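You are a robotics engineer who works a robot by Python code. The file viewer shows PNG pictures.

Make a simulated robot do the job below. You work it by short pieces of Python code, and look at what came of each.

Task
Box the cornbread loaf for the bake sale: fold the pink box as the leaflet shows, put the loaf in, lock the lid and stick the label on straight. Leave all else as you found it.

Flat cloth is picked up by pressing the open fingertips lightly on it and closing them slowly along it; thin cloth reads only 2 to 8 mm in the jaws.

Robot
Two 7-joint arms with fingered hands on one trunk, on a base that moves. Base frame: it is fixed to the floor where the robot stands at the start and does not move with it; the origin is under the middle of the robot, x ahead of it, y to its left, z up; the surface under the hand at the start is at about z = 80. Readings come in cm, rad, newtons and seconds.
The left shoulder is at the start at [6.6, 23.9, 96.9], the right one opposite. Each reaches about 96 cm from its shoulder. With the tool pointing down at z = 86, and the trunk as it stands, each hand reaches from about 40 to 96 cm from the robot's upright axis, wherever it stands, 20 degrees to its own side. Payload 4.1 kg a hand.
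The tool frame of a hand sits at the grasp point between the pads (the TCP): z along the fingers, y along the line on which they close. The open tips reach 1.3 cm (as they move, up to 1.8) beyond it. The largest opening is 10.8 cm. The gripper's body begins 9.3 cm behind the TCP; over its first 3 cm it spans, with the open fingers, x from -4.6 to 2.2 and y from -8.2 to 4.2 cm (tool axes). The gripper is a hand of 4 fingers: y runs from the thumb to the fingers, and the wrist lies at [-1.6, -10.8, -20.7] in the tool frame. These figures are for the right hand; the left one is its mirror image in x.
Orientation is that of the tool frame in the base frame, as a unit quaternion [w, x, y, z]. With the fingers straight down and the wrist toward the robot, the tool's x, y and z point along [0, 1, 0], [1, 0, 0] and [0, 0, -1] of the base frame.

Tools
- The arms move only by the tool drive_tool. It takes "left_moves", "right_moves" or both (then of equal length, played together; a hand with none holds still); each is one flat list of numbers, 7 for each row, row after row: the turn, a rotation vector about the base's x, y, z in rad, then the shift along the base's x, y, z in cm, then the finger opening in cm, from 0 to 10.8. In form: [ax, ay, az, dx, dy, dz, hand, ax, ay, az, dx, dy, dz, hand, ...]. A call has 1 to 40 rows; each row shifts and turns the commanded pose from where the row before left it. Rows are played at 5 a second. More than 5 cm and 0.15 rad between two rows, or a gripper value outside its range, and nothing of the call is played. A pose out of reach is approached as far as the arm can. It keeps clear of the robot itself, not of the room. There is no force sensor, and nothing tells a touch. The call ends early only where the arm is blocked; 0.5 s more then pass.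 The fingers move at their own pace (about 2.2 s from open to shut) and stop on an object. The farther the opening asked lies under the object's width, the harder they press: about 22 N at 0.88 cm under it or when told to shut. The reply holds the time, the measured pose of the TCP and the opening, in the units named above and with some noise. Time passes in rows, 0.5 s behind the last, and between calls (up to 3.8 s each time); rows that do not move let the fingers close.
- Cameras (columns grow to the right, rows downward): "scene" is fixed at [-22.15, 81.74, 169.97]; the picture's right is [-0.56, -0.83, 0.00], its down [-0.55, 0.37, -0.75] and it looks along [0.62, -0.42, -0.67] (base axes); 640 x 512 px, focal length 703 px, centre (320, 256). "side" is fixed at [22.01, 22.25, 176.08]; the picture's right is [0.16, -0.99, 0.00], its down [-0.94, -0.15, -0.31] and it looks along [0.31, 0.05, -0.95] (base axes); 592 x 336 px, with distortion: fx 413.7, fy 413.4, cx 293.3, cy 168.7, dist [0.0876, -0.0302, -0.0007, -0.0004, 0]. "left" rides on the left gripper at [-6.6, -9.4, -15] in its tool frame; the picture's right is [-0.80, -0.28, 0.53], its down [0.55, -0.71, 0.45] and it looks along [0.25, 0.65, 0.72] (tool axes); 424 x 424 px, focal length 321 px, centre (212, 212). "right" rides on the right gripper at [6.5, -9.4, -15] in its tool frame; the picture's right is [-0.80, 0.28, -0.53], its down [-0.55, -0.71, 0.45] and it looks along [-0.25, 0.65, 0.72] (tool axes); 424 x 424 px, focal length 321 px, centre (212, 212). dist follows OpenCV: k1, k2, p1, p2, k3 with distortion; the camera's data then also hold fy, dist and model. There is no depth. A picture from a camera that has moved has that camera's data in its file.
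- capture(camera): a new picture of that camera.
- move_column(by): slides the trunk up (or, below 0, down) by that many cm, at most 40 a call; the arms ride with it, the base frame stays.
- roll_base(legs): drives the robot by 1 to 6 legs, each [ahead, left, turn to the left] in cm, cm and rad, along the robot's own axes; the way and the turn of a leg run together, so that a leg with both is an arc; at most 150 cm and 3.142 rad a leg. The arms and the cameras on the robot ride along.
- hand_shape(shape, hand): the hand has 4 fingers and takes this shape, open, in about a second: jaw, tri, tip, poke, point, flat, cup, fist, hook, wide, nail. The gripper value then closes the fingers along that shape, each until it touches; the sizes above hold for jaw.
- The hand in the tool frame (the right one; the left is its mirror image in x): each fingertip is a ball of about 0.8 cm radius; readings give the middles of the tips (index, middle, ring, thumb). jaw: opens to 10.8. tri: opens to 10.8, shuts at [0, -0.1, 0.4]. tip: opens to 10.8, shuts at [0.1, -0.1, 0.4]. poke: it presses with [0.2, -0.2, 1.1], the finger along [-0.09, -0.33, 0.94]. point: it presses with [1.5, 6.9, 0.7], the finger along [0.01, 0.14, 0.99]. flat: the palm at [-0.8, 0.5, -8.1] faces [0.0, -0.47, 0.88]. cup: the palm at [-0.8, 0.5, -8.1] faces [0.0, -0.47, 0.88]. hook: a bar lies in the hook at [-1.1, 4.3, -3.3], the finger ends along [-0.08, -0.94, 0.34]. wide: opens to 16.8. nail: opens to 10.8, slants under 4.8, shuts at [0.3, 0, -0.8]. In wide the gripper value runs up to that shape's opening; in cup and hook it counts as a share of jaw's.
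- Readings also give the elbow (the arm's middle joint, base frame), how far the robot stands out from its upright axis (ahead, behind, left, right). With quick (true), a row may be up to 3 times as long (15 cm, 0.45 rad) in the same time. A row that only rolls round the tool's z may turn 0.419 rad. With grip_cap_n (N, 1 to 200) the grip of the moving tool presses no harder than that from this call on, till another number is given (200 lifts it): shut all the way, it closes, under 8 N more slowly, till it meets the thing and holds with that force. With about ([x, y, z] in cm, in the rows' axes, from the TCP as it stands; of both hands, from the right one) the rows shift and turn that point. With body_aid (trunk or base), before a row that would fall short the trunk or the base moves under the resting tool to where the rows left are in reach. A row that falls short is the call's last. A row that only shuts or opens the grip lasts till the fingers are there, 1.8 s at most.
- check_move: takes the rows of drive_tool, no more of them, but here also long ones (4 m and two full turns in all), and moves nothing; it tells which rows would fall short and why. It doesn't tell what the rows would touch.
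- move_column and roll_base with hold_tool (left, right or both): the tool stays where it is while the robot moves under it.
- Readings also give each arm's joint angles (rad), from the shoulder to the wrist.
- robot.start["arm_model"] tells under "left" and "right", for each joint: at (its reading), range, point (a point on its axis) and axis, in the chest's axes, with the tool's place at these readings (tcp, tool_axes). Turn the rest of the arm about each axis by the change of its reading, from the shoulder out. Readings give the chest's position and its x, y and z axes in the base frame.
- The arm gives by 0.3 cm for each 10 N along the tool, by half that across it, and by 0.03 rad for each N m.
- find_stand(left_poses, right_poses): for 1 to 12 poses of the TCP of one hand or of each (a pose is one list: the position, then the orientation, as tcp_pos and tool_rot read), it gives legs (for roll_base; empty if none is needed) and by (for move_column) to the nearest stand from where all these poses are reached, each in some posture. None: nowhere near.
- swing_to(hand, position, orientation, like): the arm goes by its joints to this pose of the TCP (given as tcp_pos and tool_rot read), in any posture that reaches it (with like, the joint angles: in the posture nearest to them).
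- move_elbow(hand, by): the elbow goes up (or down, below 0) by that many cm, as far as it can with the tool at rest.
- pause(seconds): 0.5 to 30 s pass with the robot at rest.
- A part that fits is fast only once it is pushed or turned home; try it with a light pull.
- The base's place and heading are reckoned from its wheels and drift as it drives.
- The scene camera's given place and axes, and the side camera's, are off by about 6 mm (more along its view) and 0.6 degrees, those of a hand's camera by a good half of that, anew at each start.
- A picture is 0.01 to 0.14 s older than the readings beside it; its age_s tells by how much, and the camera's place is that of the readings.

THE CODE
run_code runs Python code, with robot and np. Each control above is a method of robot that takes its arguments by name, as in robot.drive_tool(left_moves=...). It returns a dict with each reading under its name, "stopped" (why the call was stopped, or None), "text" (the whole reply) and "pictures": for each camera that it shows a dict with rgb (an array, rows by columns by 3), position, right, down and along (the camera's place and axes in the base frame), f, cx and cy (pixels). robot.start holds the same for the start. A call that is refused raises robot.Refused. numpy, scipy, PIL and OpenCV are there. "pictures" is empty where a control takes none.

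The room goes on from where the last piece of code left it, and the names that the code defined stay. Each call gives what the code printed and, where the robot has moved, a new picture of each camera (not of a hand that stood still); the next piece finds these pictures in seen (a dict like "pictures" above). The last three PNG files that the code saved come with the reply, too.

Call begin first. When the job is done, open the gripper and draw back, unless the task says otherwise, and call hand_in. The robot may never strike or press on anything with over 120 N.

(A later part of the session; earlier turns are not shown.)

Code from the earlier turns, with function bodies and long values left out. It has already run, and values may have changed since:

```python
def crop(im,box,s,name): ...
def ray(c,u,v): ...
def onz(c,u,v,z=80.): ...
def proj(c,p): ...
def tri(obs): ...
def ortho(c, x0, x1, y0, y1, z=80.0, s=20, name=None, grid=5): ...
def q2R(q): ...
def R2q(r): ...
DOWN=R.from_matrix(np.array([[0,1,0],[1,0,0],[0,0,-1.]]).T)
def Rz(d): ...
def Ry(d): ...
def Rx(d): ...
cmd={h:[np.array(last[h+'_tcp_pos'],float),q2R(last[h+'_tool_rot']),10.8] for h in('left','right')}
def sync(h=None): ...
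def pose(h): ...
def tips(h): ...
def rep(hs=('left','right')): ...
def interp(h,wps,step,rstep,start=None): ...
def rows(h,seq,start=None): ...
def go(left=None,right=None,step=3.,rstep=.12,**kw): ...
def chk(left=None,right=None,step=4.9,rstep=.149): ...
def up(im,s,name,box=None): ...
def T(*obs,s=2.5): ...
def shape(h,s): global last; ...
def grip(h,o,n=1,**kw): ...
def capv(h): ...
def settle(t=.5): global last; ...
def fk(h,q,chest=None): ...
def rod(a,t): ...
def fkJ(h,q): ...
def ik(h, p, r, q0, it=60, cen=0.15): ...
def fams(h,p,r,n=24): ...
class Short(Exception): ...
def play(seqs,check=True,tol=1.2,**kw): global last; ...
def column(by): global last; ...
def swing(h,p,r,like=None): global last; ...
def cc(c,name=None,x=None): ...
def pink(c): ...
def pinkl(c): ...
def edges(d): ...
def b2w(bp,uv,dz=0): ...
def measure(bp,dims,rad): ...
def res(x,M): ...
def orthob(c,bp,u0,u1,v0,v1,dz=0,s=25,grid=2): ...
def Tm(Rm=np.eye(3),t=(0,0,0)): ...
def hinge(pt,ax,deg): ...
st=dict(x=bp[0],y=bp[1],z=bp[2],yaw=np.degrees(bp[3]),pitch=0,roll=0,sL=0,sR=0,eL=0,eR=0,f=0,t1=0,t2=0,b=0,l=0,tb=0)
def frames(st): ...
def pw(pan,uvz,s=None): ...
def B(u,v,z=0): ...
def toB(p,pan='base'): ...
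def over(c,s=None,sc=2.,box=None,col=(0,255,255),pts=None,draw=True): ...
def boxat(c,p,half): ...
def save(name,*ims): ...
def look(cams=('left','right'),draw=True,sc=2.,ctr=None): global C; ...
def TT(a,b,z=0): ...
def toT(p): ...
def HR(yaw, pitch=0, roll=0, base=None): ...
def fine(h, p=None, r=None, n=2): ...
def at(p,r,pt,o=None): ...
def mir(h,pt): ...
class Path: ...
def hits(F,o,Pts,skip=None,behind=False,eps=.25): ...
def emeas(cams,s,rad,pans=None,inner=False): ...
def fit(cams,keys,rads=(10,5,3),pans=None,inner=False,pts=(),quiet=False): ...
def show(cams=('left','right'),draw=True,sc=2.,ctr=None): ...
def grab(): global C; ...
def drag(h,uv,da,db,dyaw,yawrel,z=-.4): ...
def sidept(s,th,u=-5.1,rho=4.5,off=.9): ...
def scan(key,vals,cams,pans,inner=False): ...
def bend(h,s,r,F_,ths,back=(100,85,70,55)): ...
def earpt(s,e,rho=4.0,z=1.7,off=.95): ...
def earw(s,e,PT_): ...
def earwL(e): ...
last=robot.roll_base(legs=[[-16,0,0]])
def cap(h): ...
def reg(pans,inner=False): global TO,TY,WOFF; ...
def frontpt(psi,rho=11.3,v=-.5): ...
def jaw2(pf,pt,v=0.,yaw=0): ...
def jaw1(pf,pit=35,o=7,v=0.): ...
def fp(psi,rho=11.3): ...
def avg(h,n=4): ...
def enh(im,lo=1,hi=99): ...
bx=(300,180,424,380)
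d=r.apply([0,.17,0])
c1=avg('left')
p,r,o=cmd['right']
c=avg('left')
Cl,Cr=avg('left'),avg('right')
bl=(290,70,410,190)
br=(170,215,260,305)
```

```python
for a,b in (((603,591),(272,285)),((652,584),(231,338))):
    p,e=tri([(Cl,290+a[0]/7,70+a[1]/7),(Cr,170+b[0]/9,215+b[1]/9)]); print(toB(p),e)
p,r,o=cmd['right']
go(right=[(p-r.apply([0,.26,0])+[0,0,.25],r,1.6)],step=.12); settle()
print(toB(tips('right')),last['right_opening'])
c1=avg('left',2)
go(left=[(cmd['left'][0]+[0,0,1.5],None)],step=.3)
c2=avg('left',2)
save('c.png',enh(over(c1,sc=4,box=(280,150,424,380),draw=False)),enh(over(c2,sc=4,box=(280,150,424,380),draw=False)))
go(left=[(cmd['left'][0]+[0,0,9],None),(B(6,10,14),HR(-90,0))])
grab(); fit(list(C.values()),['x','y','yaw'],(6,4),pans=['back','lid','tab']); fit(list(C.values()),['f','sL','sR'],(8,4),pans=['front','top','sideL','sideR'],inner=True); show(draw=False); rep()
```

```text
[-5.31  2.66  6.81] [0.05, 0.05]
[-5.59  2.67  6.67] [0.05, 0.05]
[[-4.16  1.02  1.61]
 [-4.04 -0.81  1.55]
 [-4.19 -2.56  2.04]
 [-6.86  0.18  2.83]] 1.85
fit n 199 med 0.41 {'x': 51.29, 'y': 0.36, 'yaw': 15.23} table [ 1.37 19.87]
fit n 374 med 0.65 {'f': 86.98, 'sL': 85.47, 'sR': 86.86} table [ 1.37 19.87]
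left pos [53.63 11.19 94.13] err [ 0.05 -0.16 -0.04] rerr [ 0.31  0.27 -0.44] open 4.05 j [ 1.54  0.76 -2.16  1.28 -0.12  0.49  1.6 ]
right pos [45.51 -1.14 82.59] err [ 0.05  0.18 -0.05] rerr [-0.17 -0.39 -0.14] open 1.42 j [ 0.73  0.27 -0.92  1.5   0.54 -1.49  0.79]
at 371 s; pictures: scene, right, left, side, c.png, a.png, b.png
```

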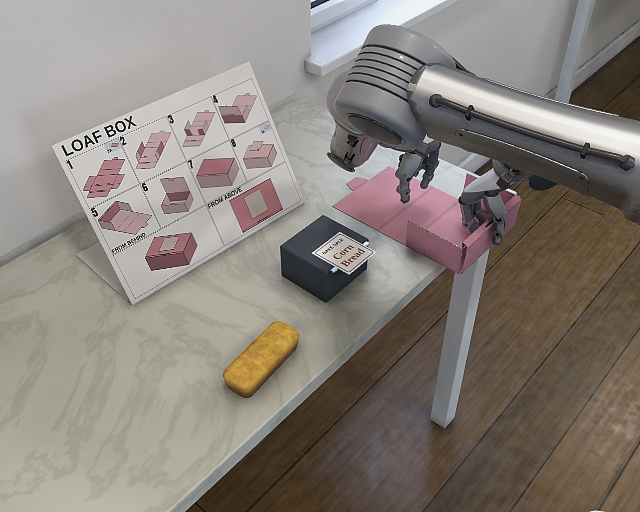

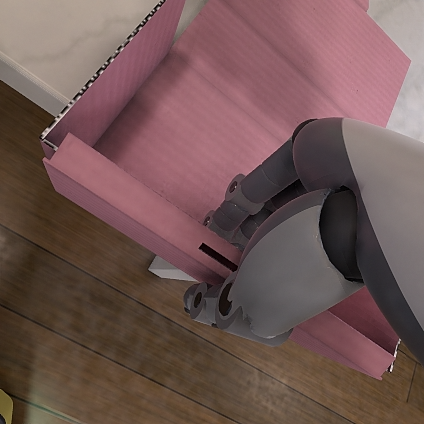

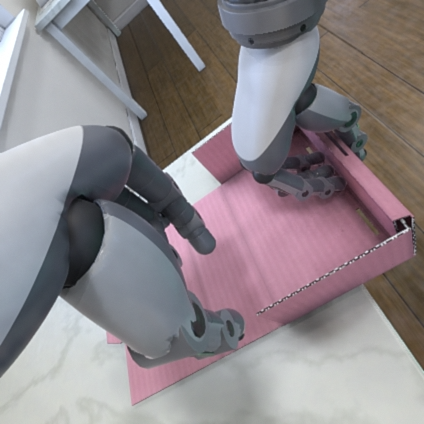

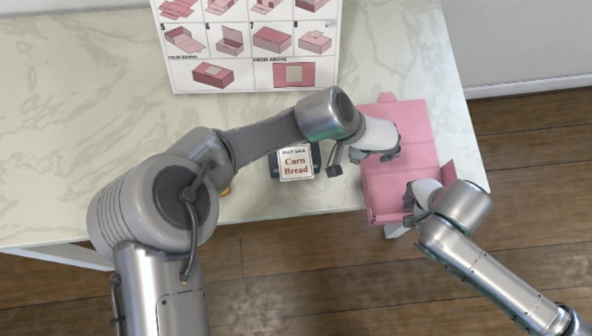

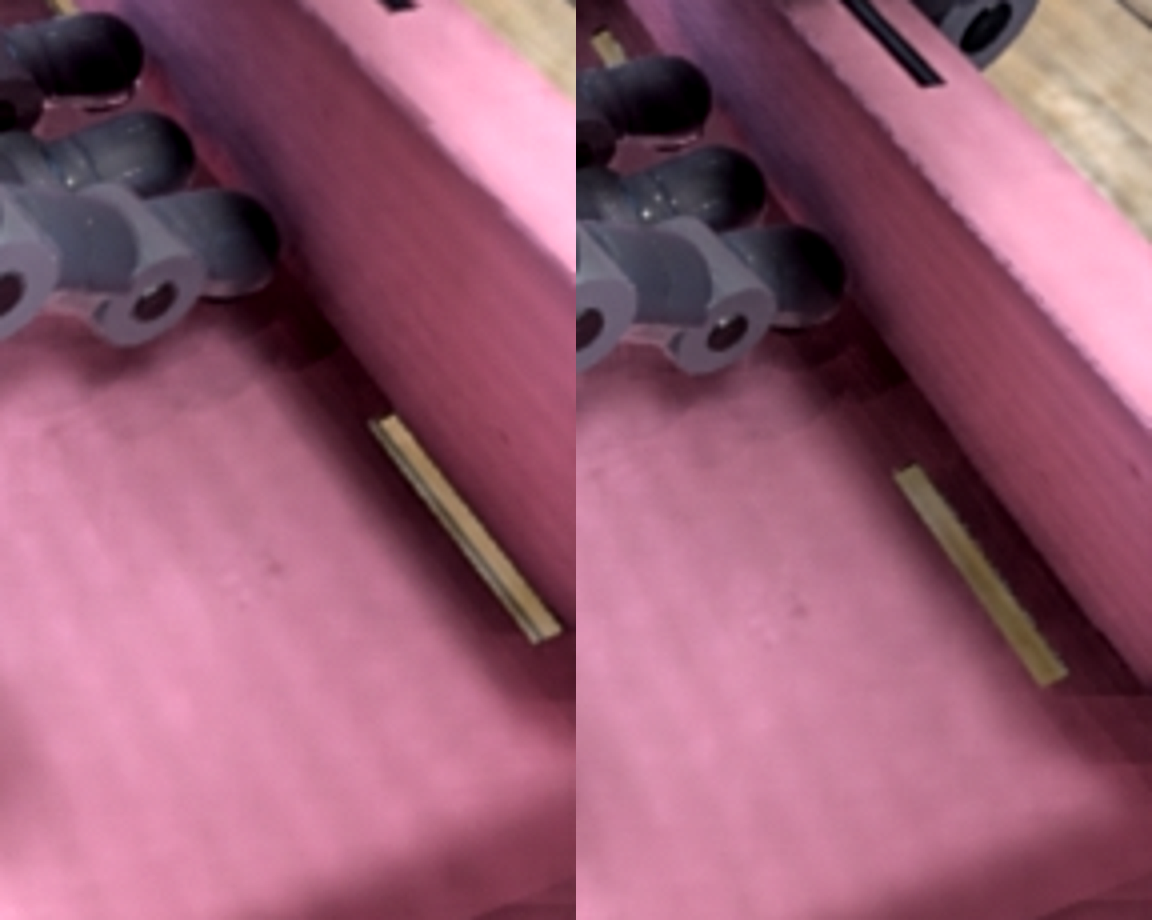

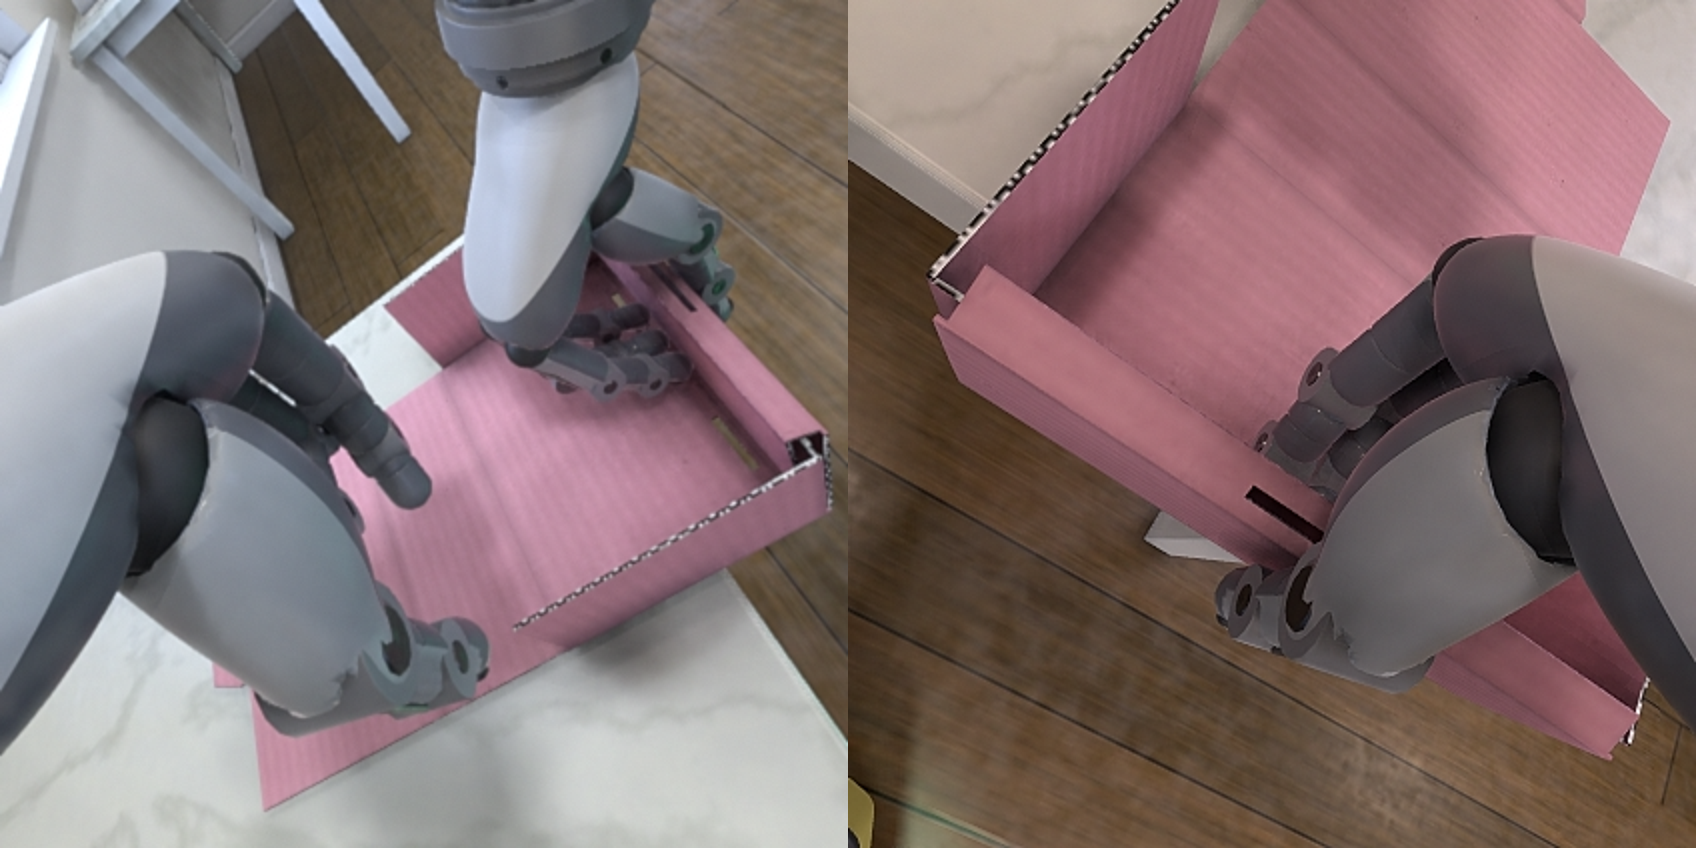

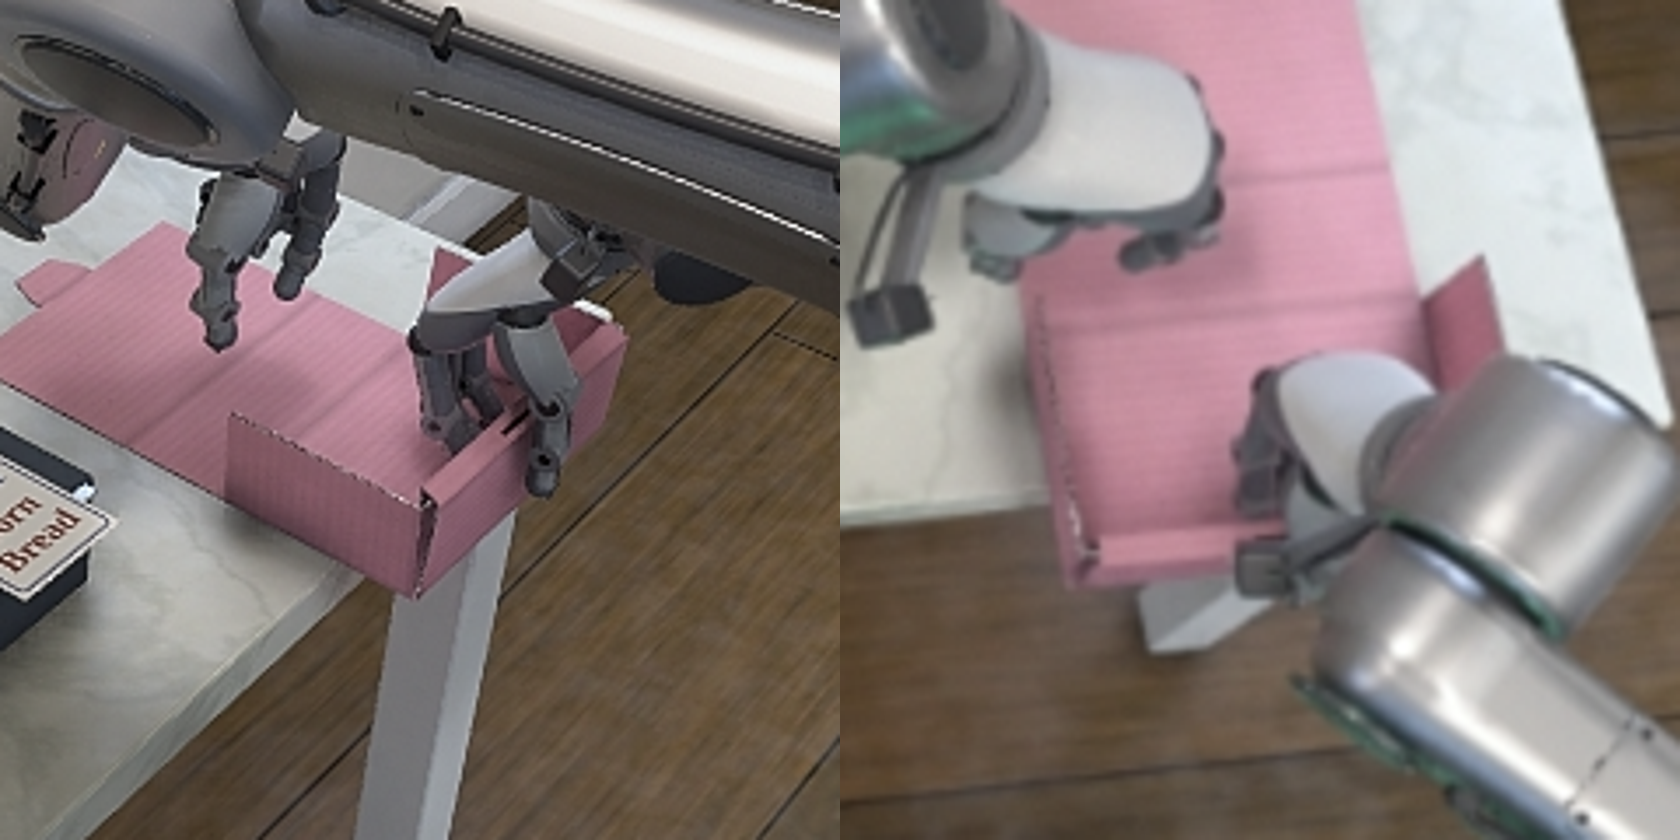

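```python
d=Rz(st['yaw']).apply([7.5,0,0])
p,r,o=cmd['right']; pl,rl,ol=cmd['left']
go(left=[(pl+d+[0,0,1],rl)])
go(right=[(p+d,r,o)],step=.6); settle()
st['x']+=d[0]; st['y']+=d[1]
grab(); fit([C['side'],C['scene']],['x','y','yaw'],(8,5,3),pans=['back','lid','tab'])
go(left=[(B(7.5,6,7.5),Rz(st['yaw'])*Ry(10)*Rz(-90)*DOWN)])
grab(); fit(list(C.values()),['x','y','yaw'],(5,3),pans=['back','lid','tab']); fit(list(C.values()),['f','sL','sR'],(8,4),pans=['front','top','sideL','sideR'],inner=True); show(draw=False); rep(); print(toB(tips('right')))
save('c.png',over(C['left']),over(C['right']))
```

```text
fit n 124 med 0.08 {'x': 58.43, 'y': 2.14, 'yaw': 14.75} table [ 8.72 19.64]
Traceback (most recent call last):
  File "code49", line 8, in <module>
    go(left=[(B(7.5,6,7.5),Rz(st['yaw'])*Ry(10)*Rz(-90)*DOWN)])
    ~~^^^^^^^^^^^^^^^^^^^^^^^^^^^^^^^^^^^^^^^^^^^^^^^^^^^^^^^^^
  File "code3", line 52, in go
    return play(s,**kw)
  File "code12", line 11, in play
    if 'every row is in reach' not in r['text']: raise Short('CHECK: '+r['text'])
                                                 ^^^^^^^^^^^^^^^^^^^^^^^^^^^^^^^^
Short: CHECK: left hand would fall short: row 2, 3 (row 2: the arm is stretched; short by 1.6 cm and 0.035 rad; the last pose is in reach with the trunk moved by -25.0 cm; with body_aid the robot looks for a place from which the rows are in reach)
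left fingertips at the last pose, as now bent (base frame): [[64.6, 7.2, 87.2], [65.6, 10.6, 92.5], [67.4, 11.5, 93.0], [63.5, 12.5, 87.3]]
at 376 s; pictures: scene, right, left, side
```

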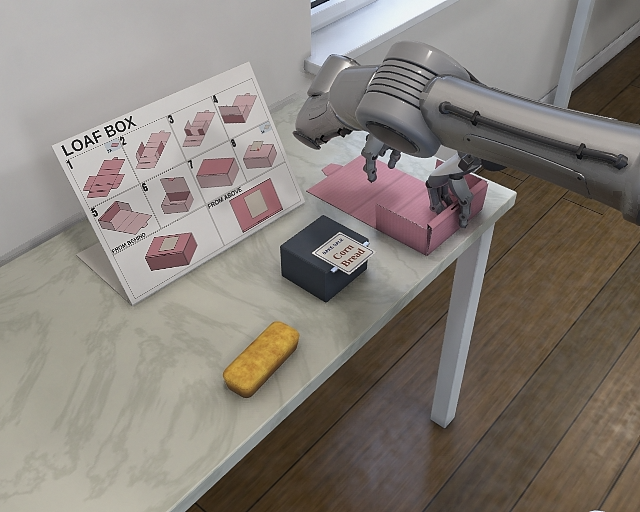

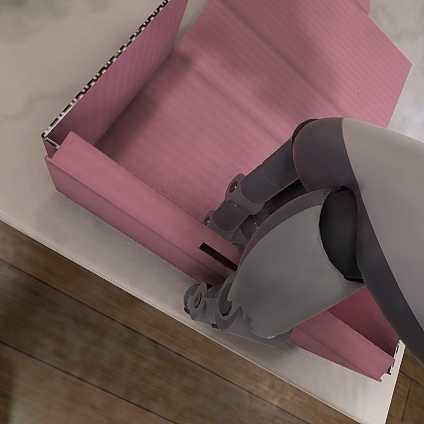

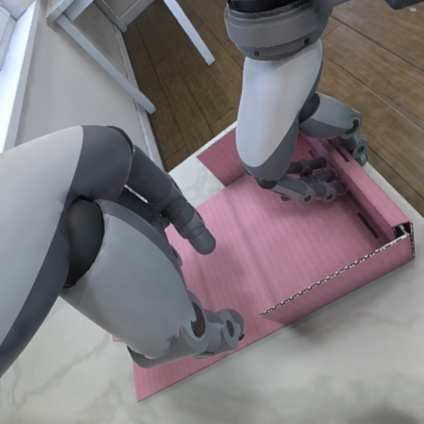

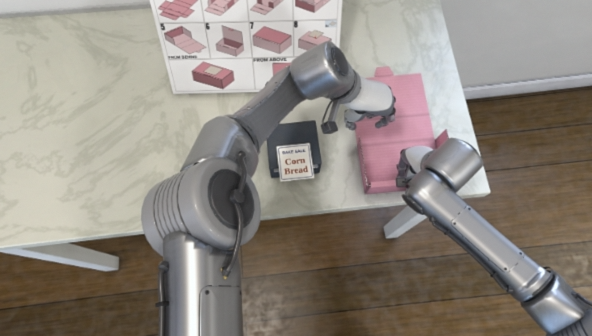

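```python
go(left=[(B(4.5,9,11.5),HR(-90,0))]); 
def slotview(c,s=1,sc=7,half=45): return enh(over(c,sc=sc,box=boxat(c,B(-4.9,5*s,0),half),draw=False),.5,97)
ims=[slotview(avg('left',3))]; print(last['right_opening'],toB(tips('right')))
for o in(1.95,2.3):
    p,r,_=cmd['right']; go(right=[(p,r,o)]); settle(); print(o,last['right_opening']); ims.append(slotview(avg('left',3)))
save('c.png',*ims)
grab(); fit(list(C.values()),['x','y','yaw'],(5,3),pans=['back','lid','tab']); fit(list(C.values()),['f','sL','sR'],(8,4),pans=['front','top','sideL','sideR'],inner=True); show(draw=False); rep(); print(toB(tips('right')))
```

```text
1.43 [[-4.83  0.98  1.58]
 [-4.61 -0.82  1.68]
 [-4.69 -2.68  2.14]
 [-7.35  0.19  2.82]]
1.95 1.95
2.3 2.66
fit n 200 med 0.28 {'x': 58.46, 'y': 2.12, 'yaw': 14.72} table [ 8.75 19.61]
fit n 354 med 0.48 {'f': 83.76, 'sL': 85.87, 'sR': 86.38} table [ 8.75 19.61]
left pos [60.56 11.87 91.57] err [ 0.07 -0.12 -0.1 ] rerr [0.31 0.27 0.07] open 4.05 j [ 1.43  0.58 -2.15  0.82 -0.03  0.74  1.52]
right pos [52.77  0.79 82.7 ] err [0.07 0.14 0.06] rerr [-0.24 -0.3  -0.04] open 2.66 j [ 0.89  0.16 -0.9   1.13  0.62 -1.35  0.67]
[[-4.29  1.    1.51]
 [-4.29 -0.84  1.56]
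 [-4.31 -2.61  2.04]
 [-7.94  0.01  3.04]]
at 379 s; pictures: scene, right, left, side, c.png, a.png, b.png
```

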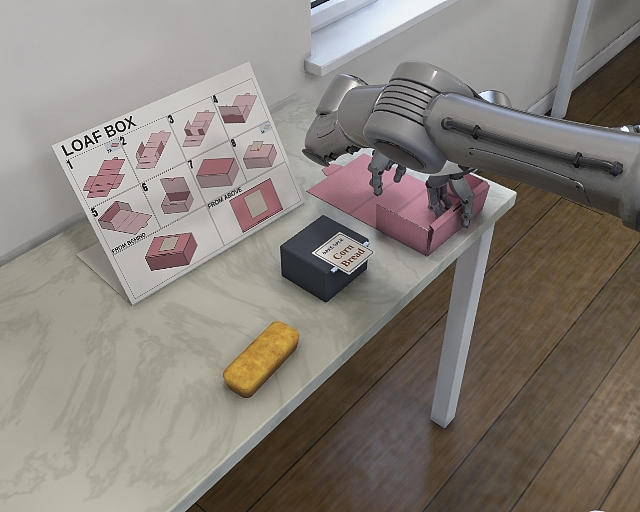

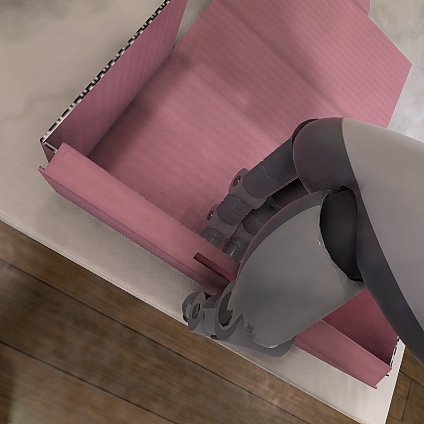

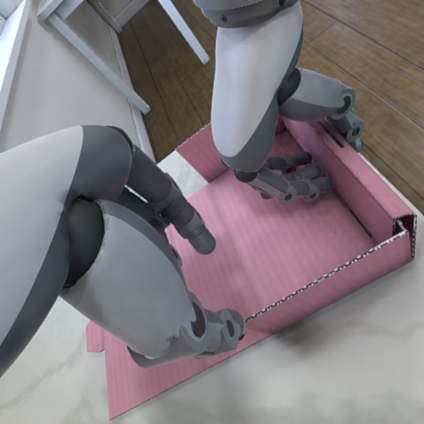

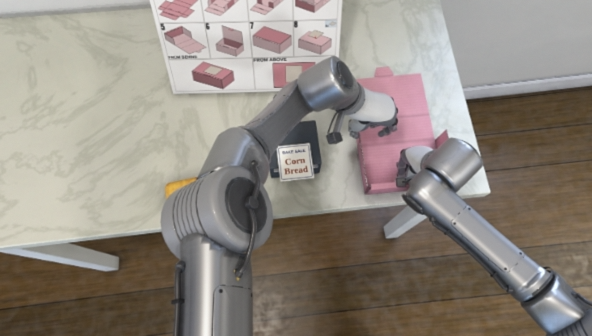

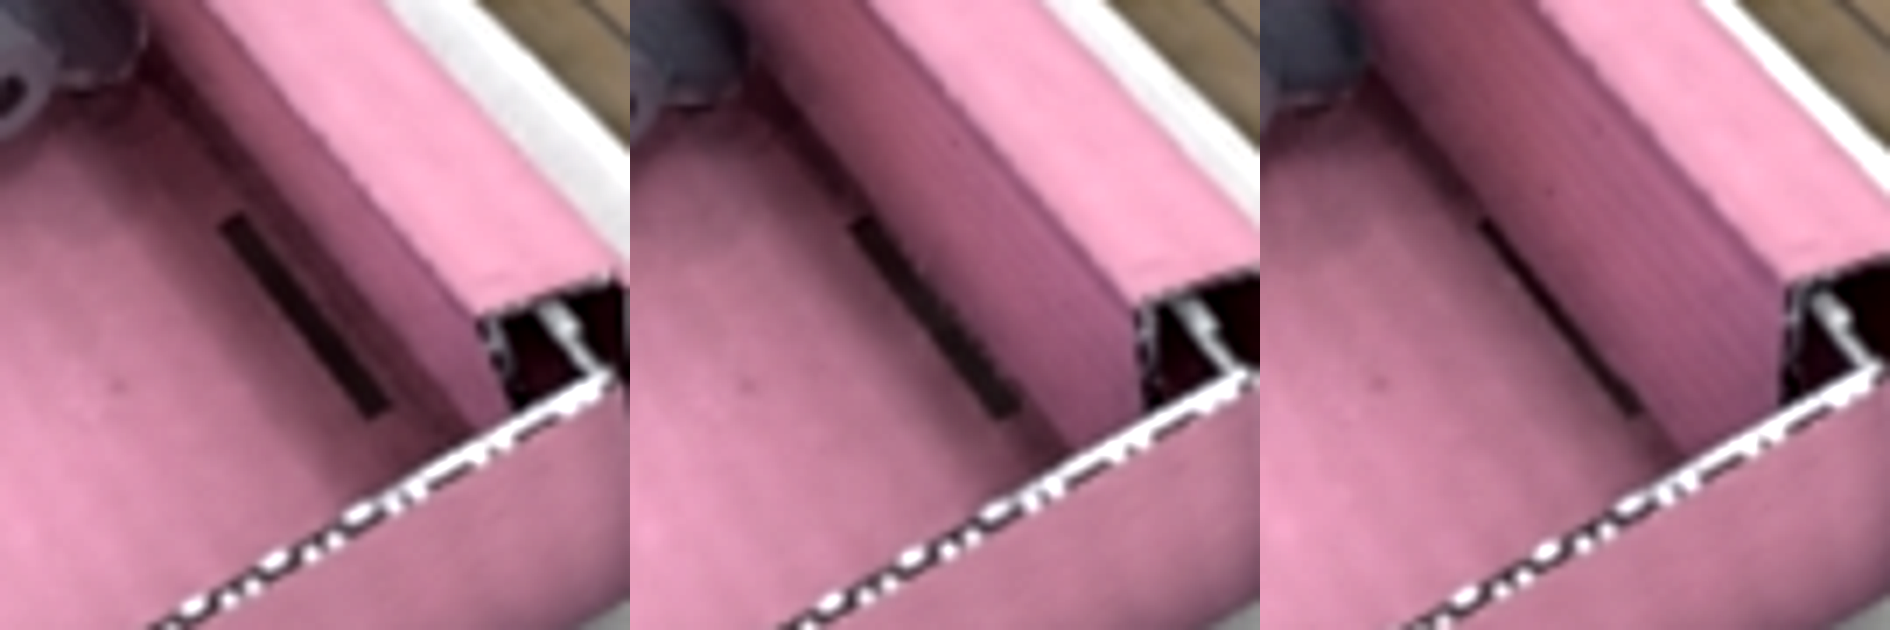

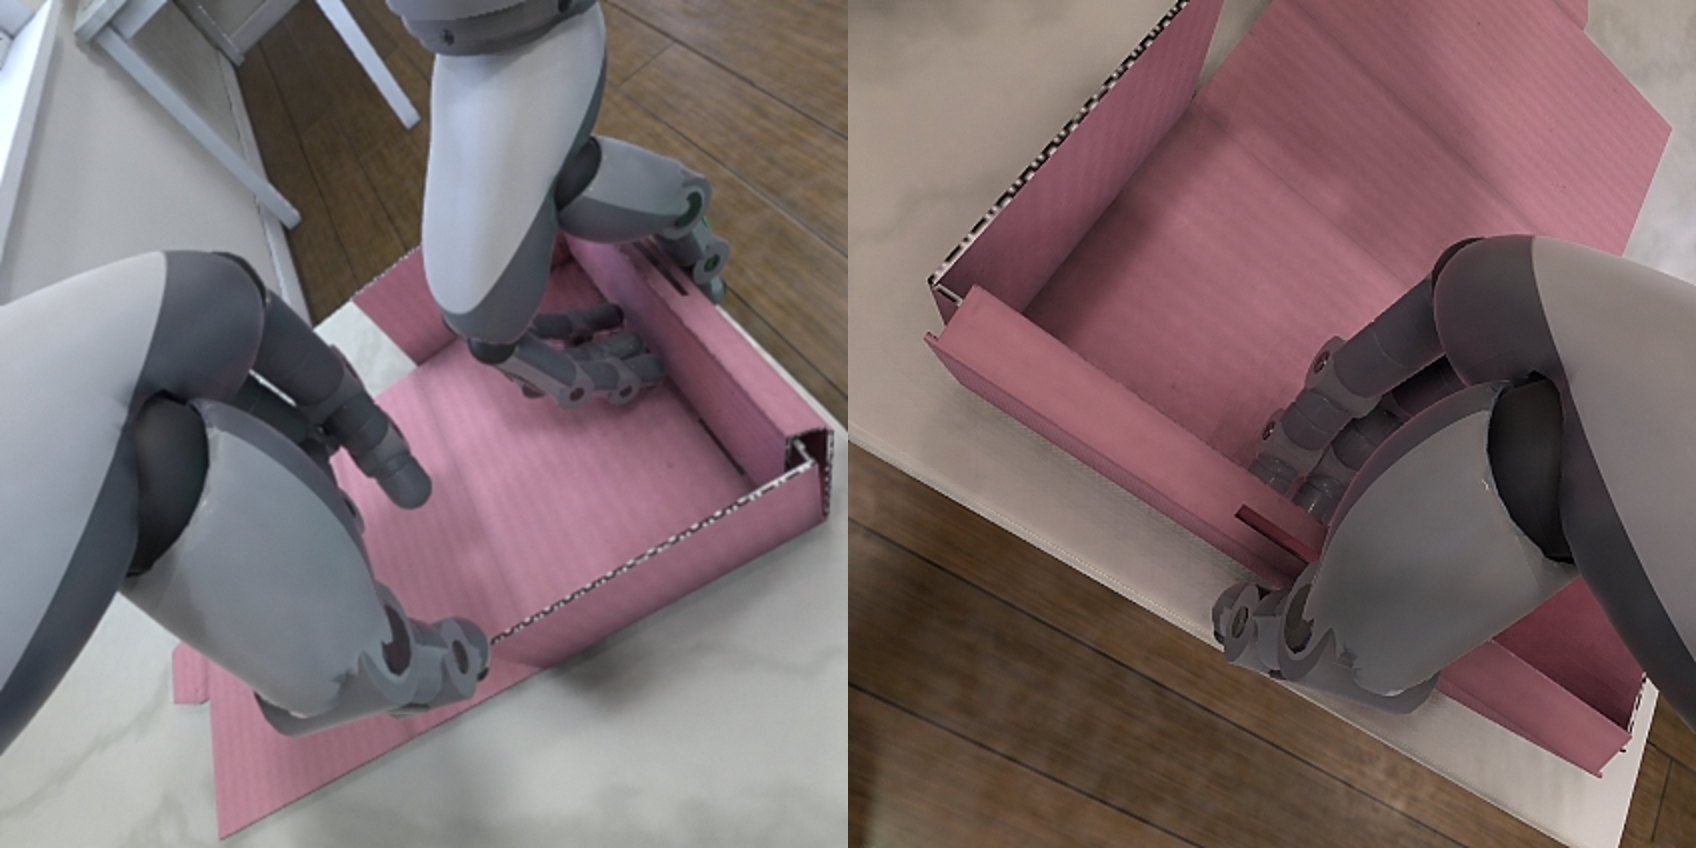

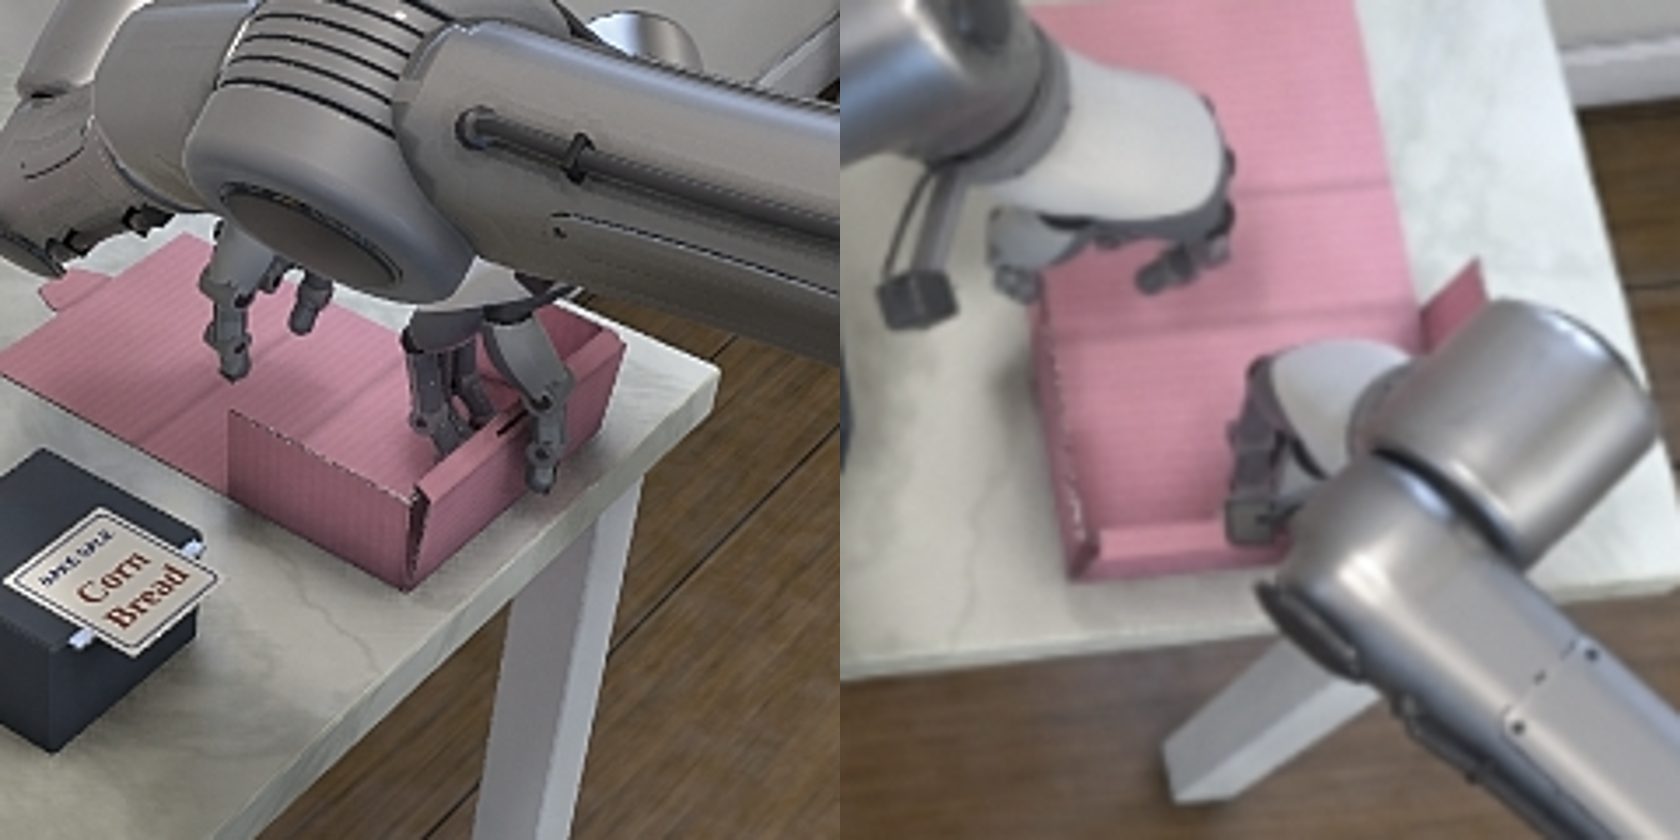

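```python
go(left=[(B(2,14,15),HR(-85)),(B(-8,21,15),HR(-75))])
shape('left','flat'); grip('left',0.0); FL=np.array(last['left_fingertips'][1]); print(last['left_fingertips'])
rL=HR(-75)
go(left=[at(B(-6.15,6,11),rL,FL),at(B(-6.15,5.8,8.6),rL,FL)],step=1.5); fine('left'); print(toB(tips('left')))
ims=[]
def stripview(): return over(avg('right',2),sc=5,box=(10,100,150,240),draw=False)
ims.append(stripview())
for z in(7.4,6.8,6.2):
    go(left=[at(B(-6.15,5.8,z),rL,FL)],step=.3); print(z,toB(tips('left'))[1],pose('left')[0]-cmd['left'][0],last['right_opening'])
    if z!=6.8: ims.append(stripview())
grab(); show(draw=False); save('c.png',*[i[:,:640] for i in ims])
```

```text
[[-1.29, 10.45, -2.62], [1.14, 11.52, -2.15], [3.55, 10.62, -2.59], [-1.46, 5.28, -3.01]]
[[ -8.68   6.32   9.2 ]
 [ -6.06   5.91   8.73]
 [ -3.96   7.4    9.17]
 [-10.14  11.14   9.58]]
7.4 [-6.01  5.77  7.62] [ 0.13 -0.04  0.09] 2.38
6.8 [-6.19  5.75  7.38] [-0.05  0.04  0.19] 1.79
6.2 [-5.96  5.58  7.31] [ 0.07 -0.04  0.38] 2.3
at 389 s; pictures: scene, left, side, a.png, b.png, c.png
```

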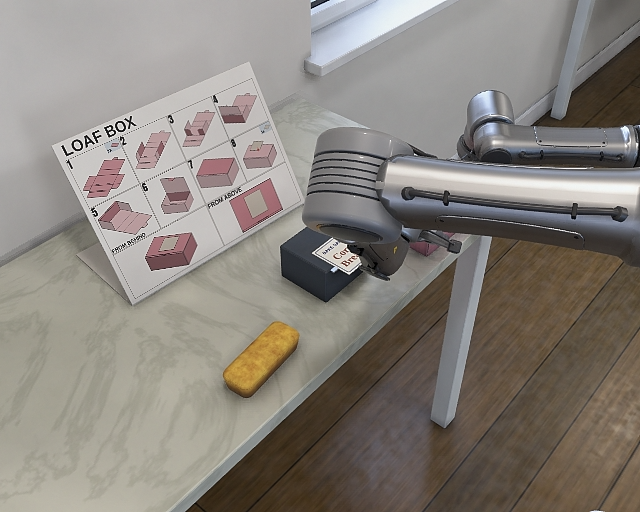

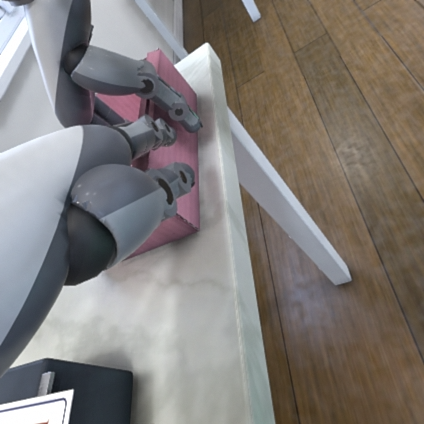

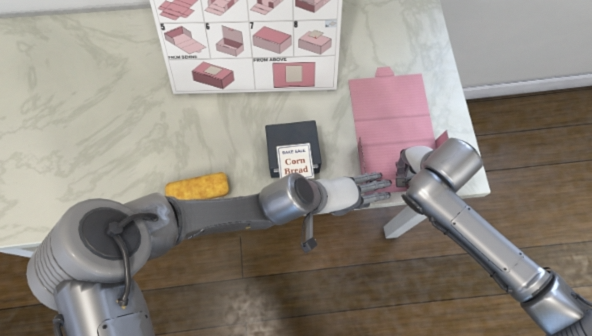

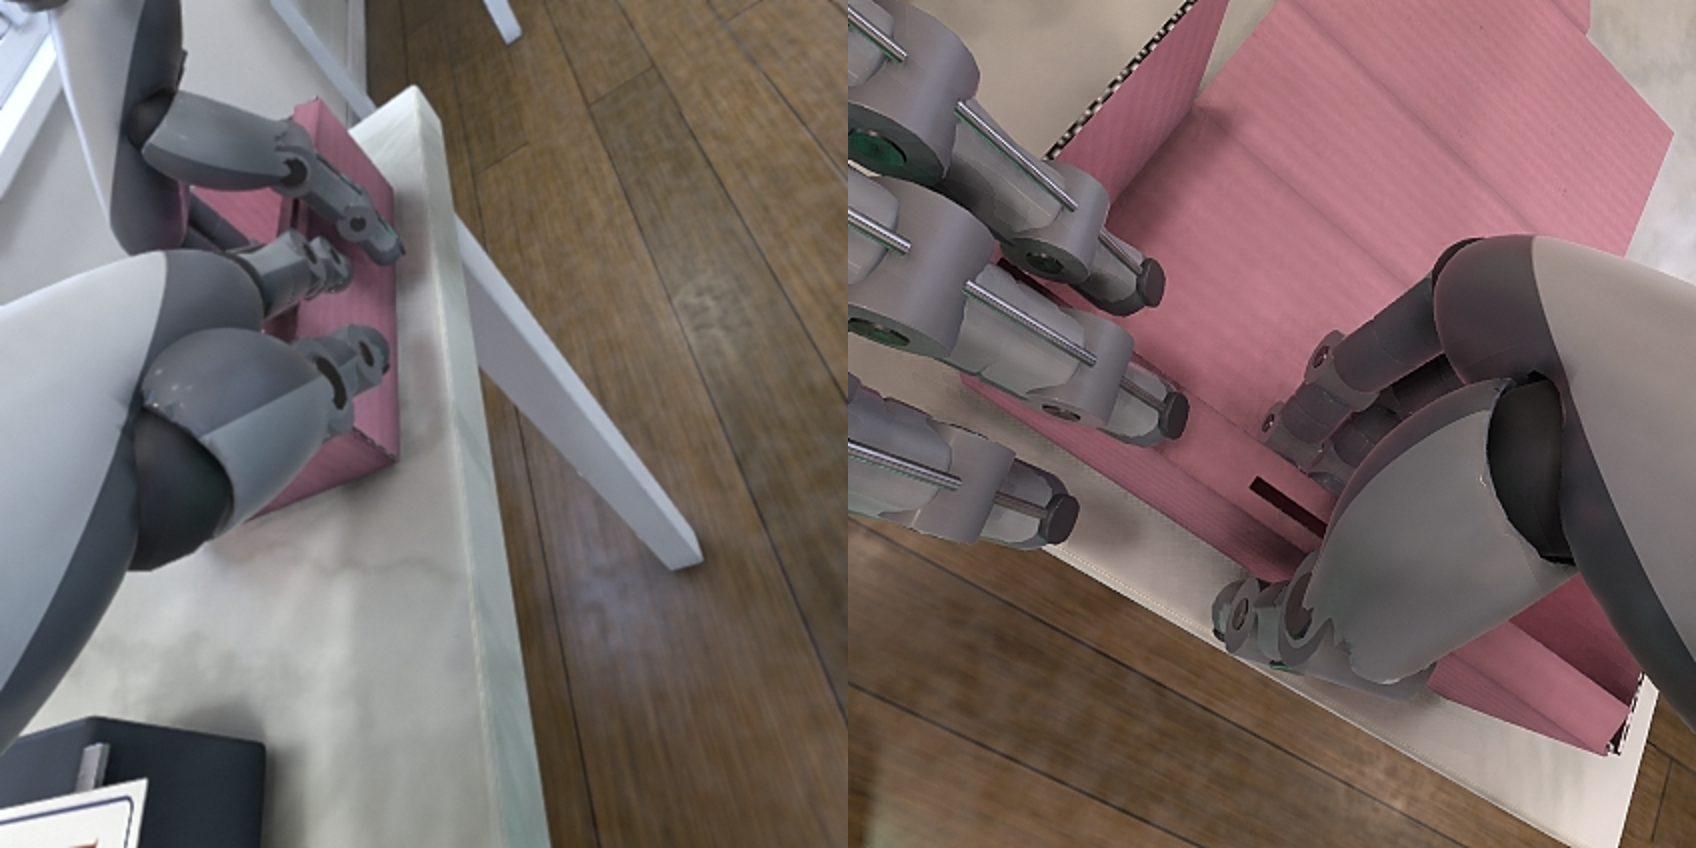

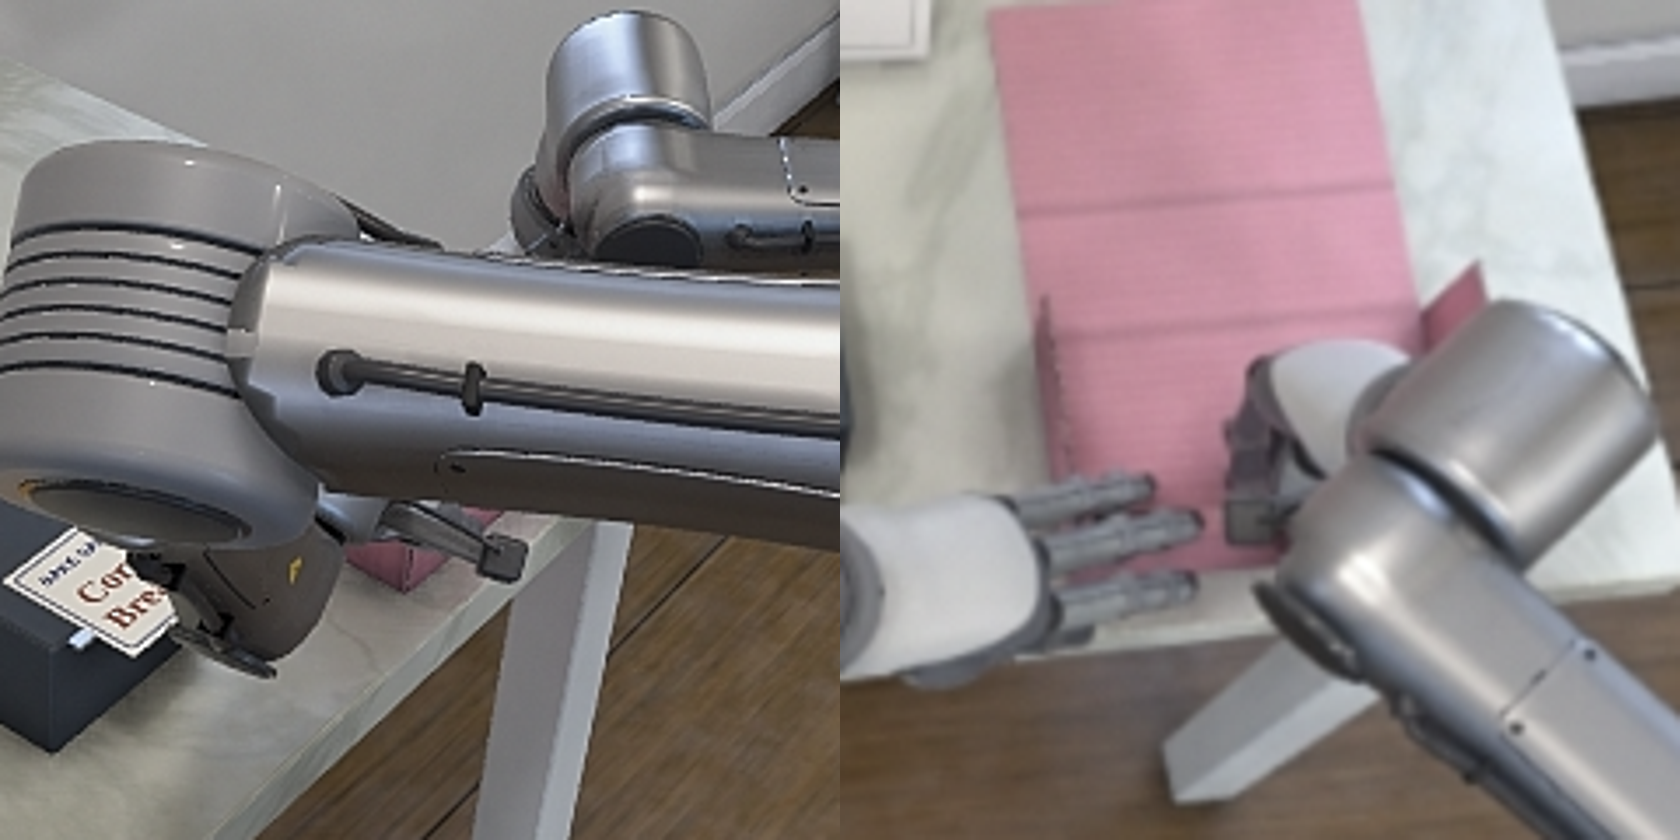

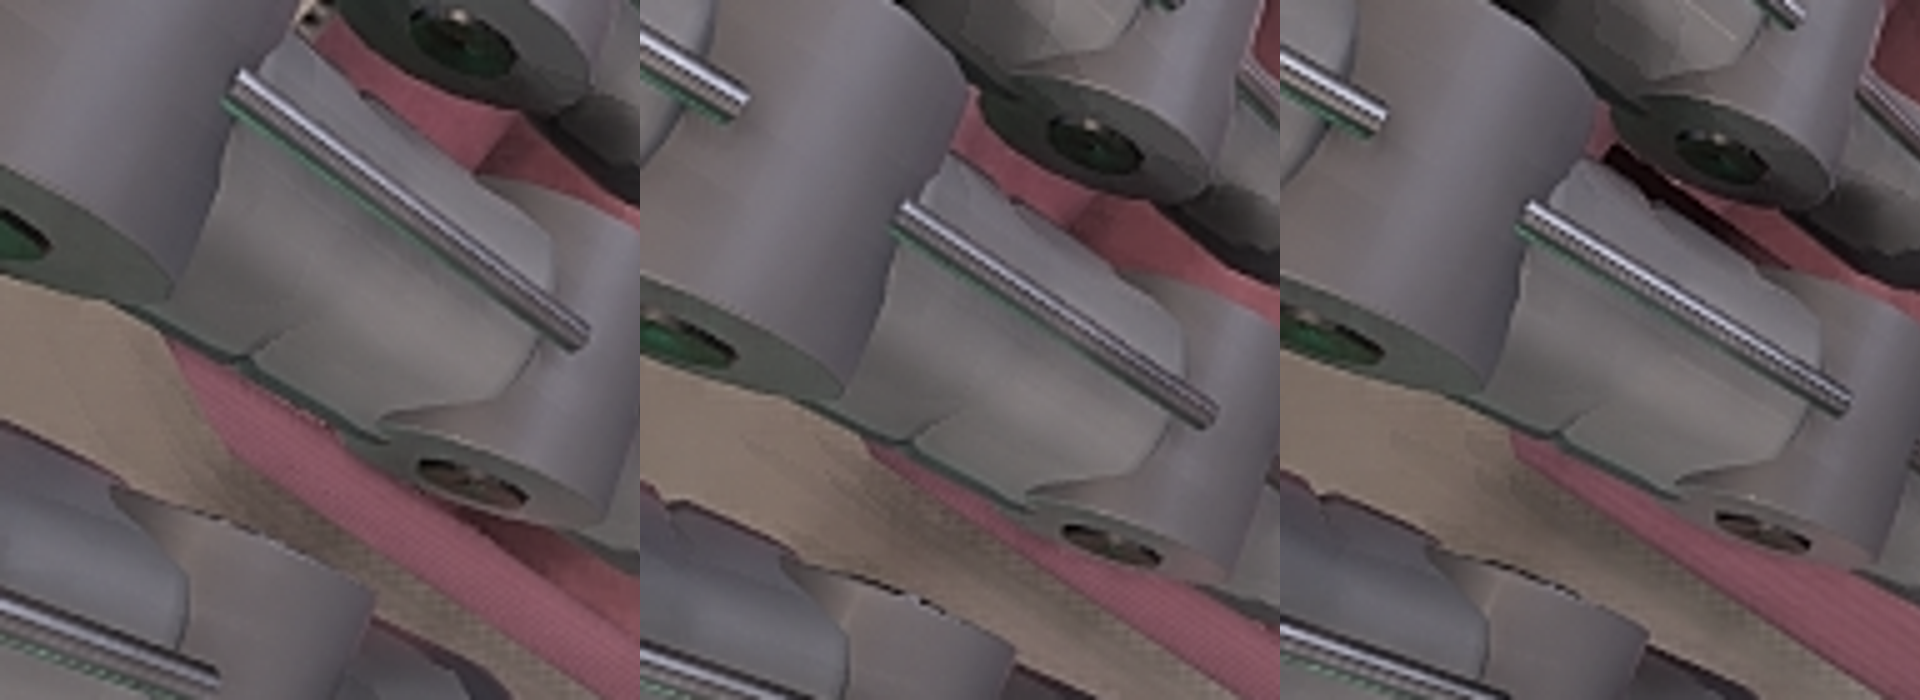

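```python
go(left=[at(B(-6.15,5.8,9),rL,FL)],step=.5)
go(left=[at(B(-6.15,10,14),rL,FL)])
a=over(avg('right',2),draw=False)
p,r,_=cmd['right']; go(right=[(p+[0,0,.5],r,3.6)]); settle(); b=over(avg('right',2),draw=False)
go(right=[(p+[0,0,1.5],r,5)]); 
go(right=[(B(-5.6,0,11),HR(0,-5)),(B(-8,-14,15),HR(30,0))],grip_cap_n=200)
go(left=[(B(3,14,14),HR(-85)),(B(4.5,6,11.5),HR(-90,0))]); 
st.update(f=90,t1=90,t2=90,eL=90,eR=90)
grab(); fit(list(C.values()),['x','y','yaw'],(6,4,3),pans=['back','lid','tab']); fit(list(C.values()),['f','sL','sR'],(8,4),pans=['front','top','sideL','sideR'],inner=True); show(draw=False); rep()
c=avg('left',3); save('c.png',slotview(c,1),slotview(c,-1))
```

```text
fit n 227 med 0.44 {'x': 57.75, 'y': 1.96, 'yaw': 13.33} table [ 8.01 19.65]
fit n 436 med 0.78 {'f': 83.25, 'sL': 84.04, 'sR': 87.3} table [ 8.01 19.65]
left pos [61.42  9.12 91.5 ] err [ 0.13  0.05 -0.17] rerr [-0.23 -0.03 -0.13] open 0.01 j [ 1.43  0.51 -2.17  0.74  0.    0.76  1.53]
right pos [ 54.56 -13.46  95.27] err [ 0.28 -0.01  0.1 ] rerr [ 0.12 -0.3  -0.01] open 4.8 j [ 0.79  0.68 -0.76  1.7   0.95 -1.11  0.14]
at 399 s; pictures: scene, right, left, side, a.png, b.png, c.png
```

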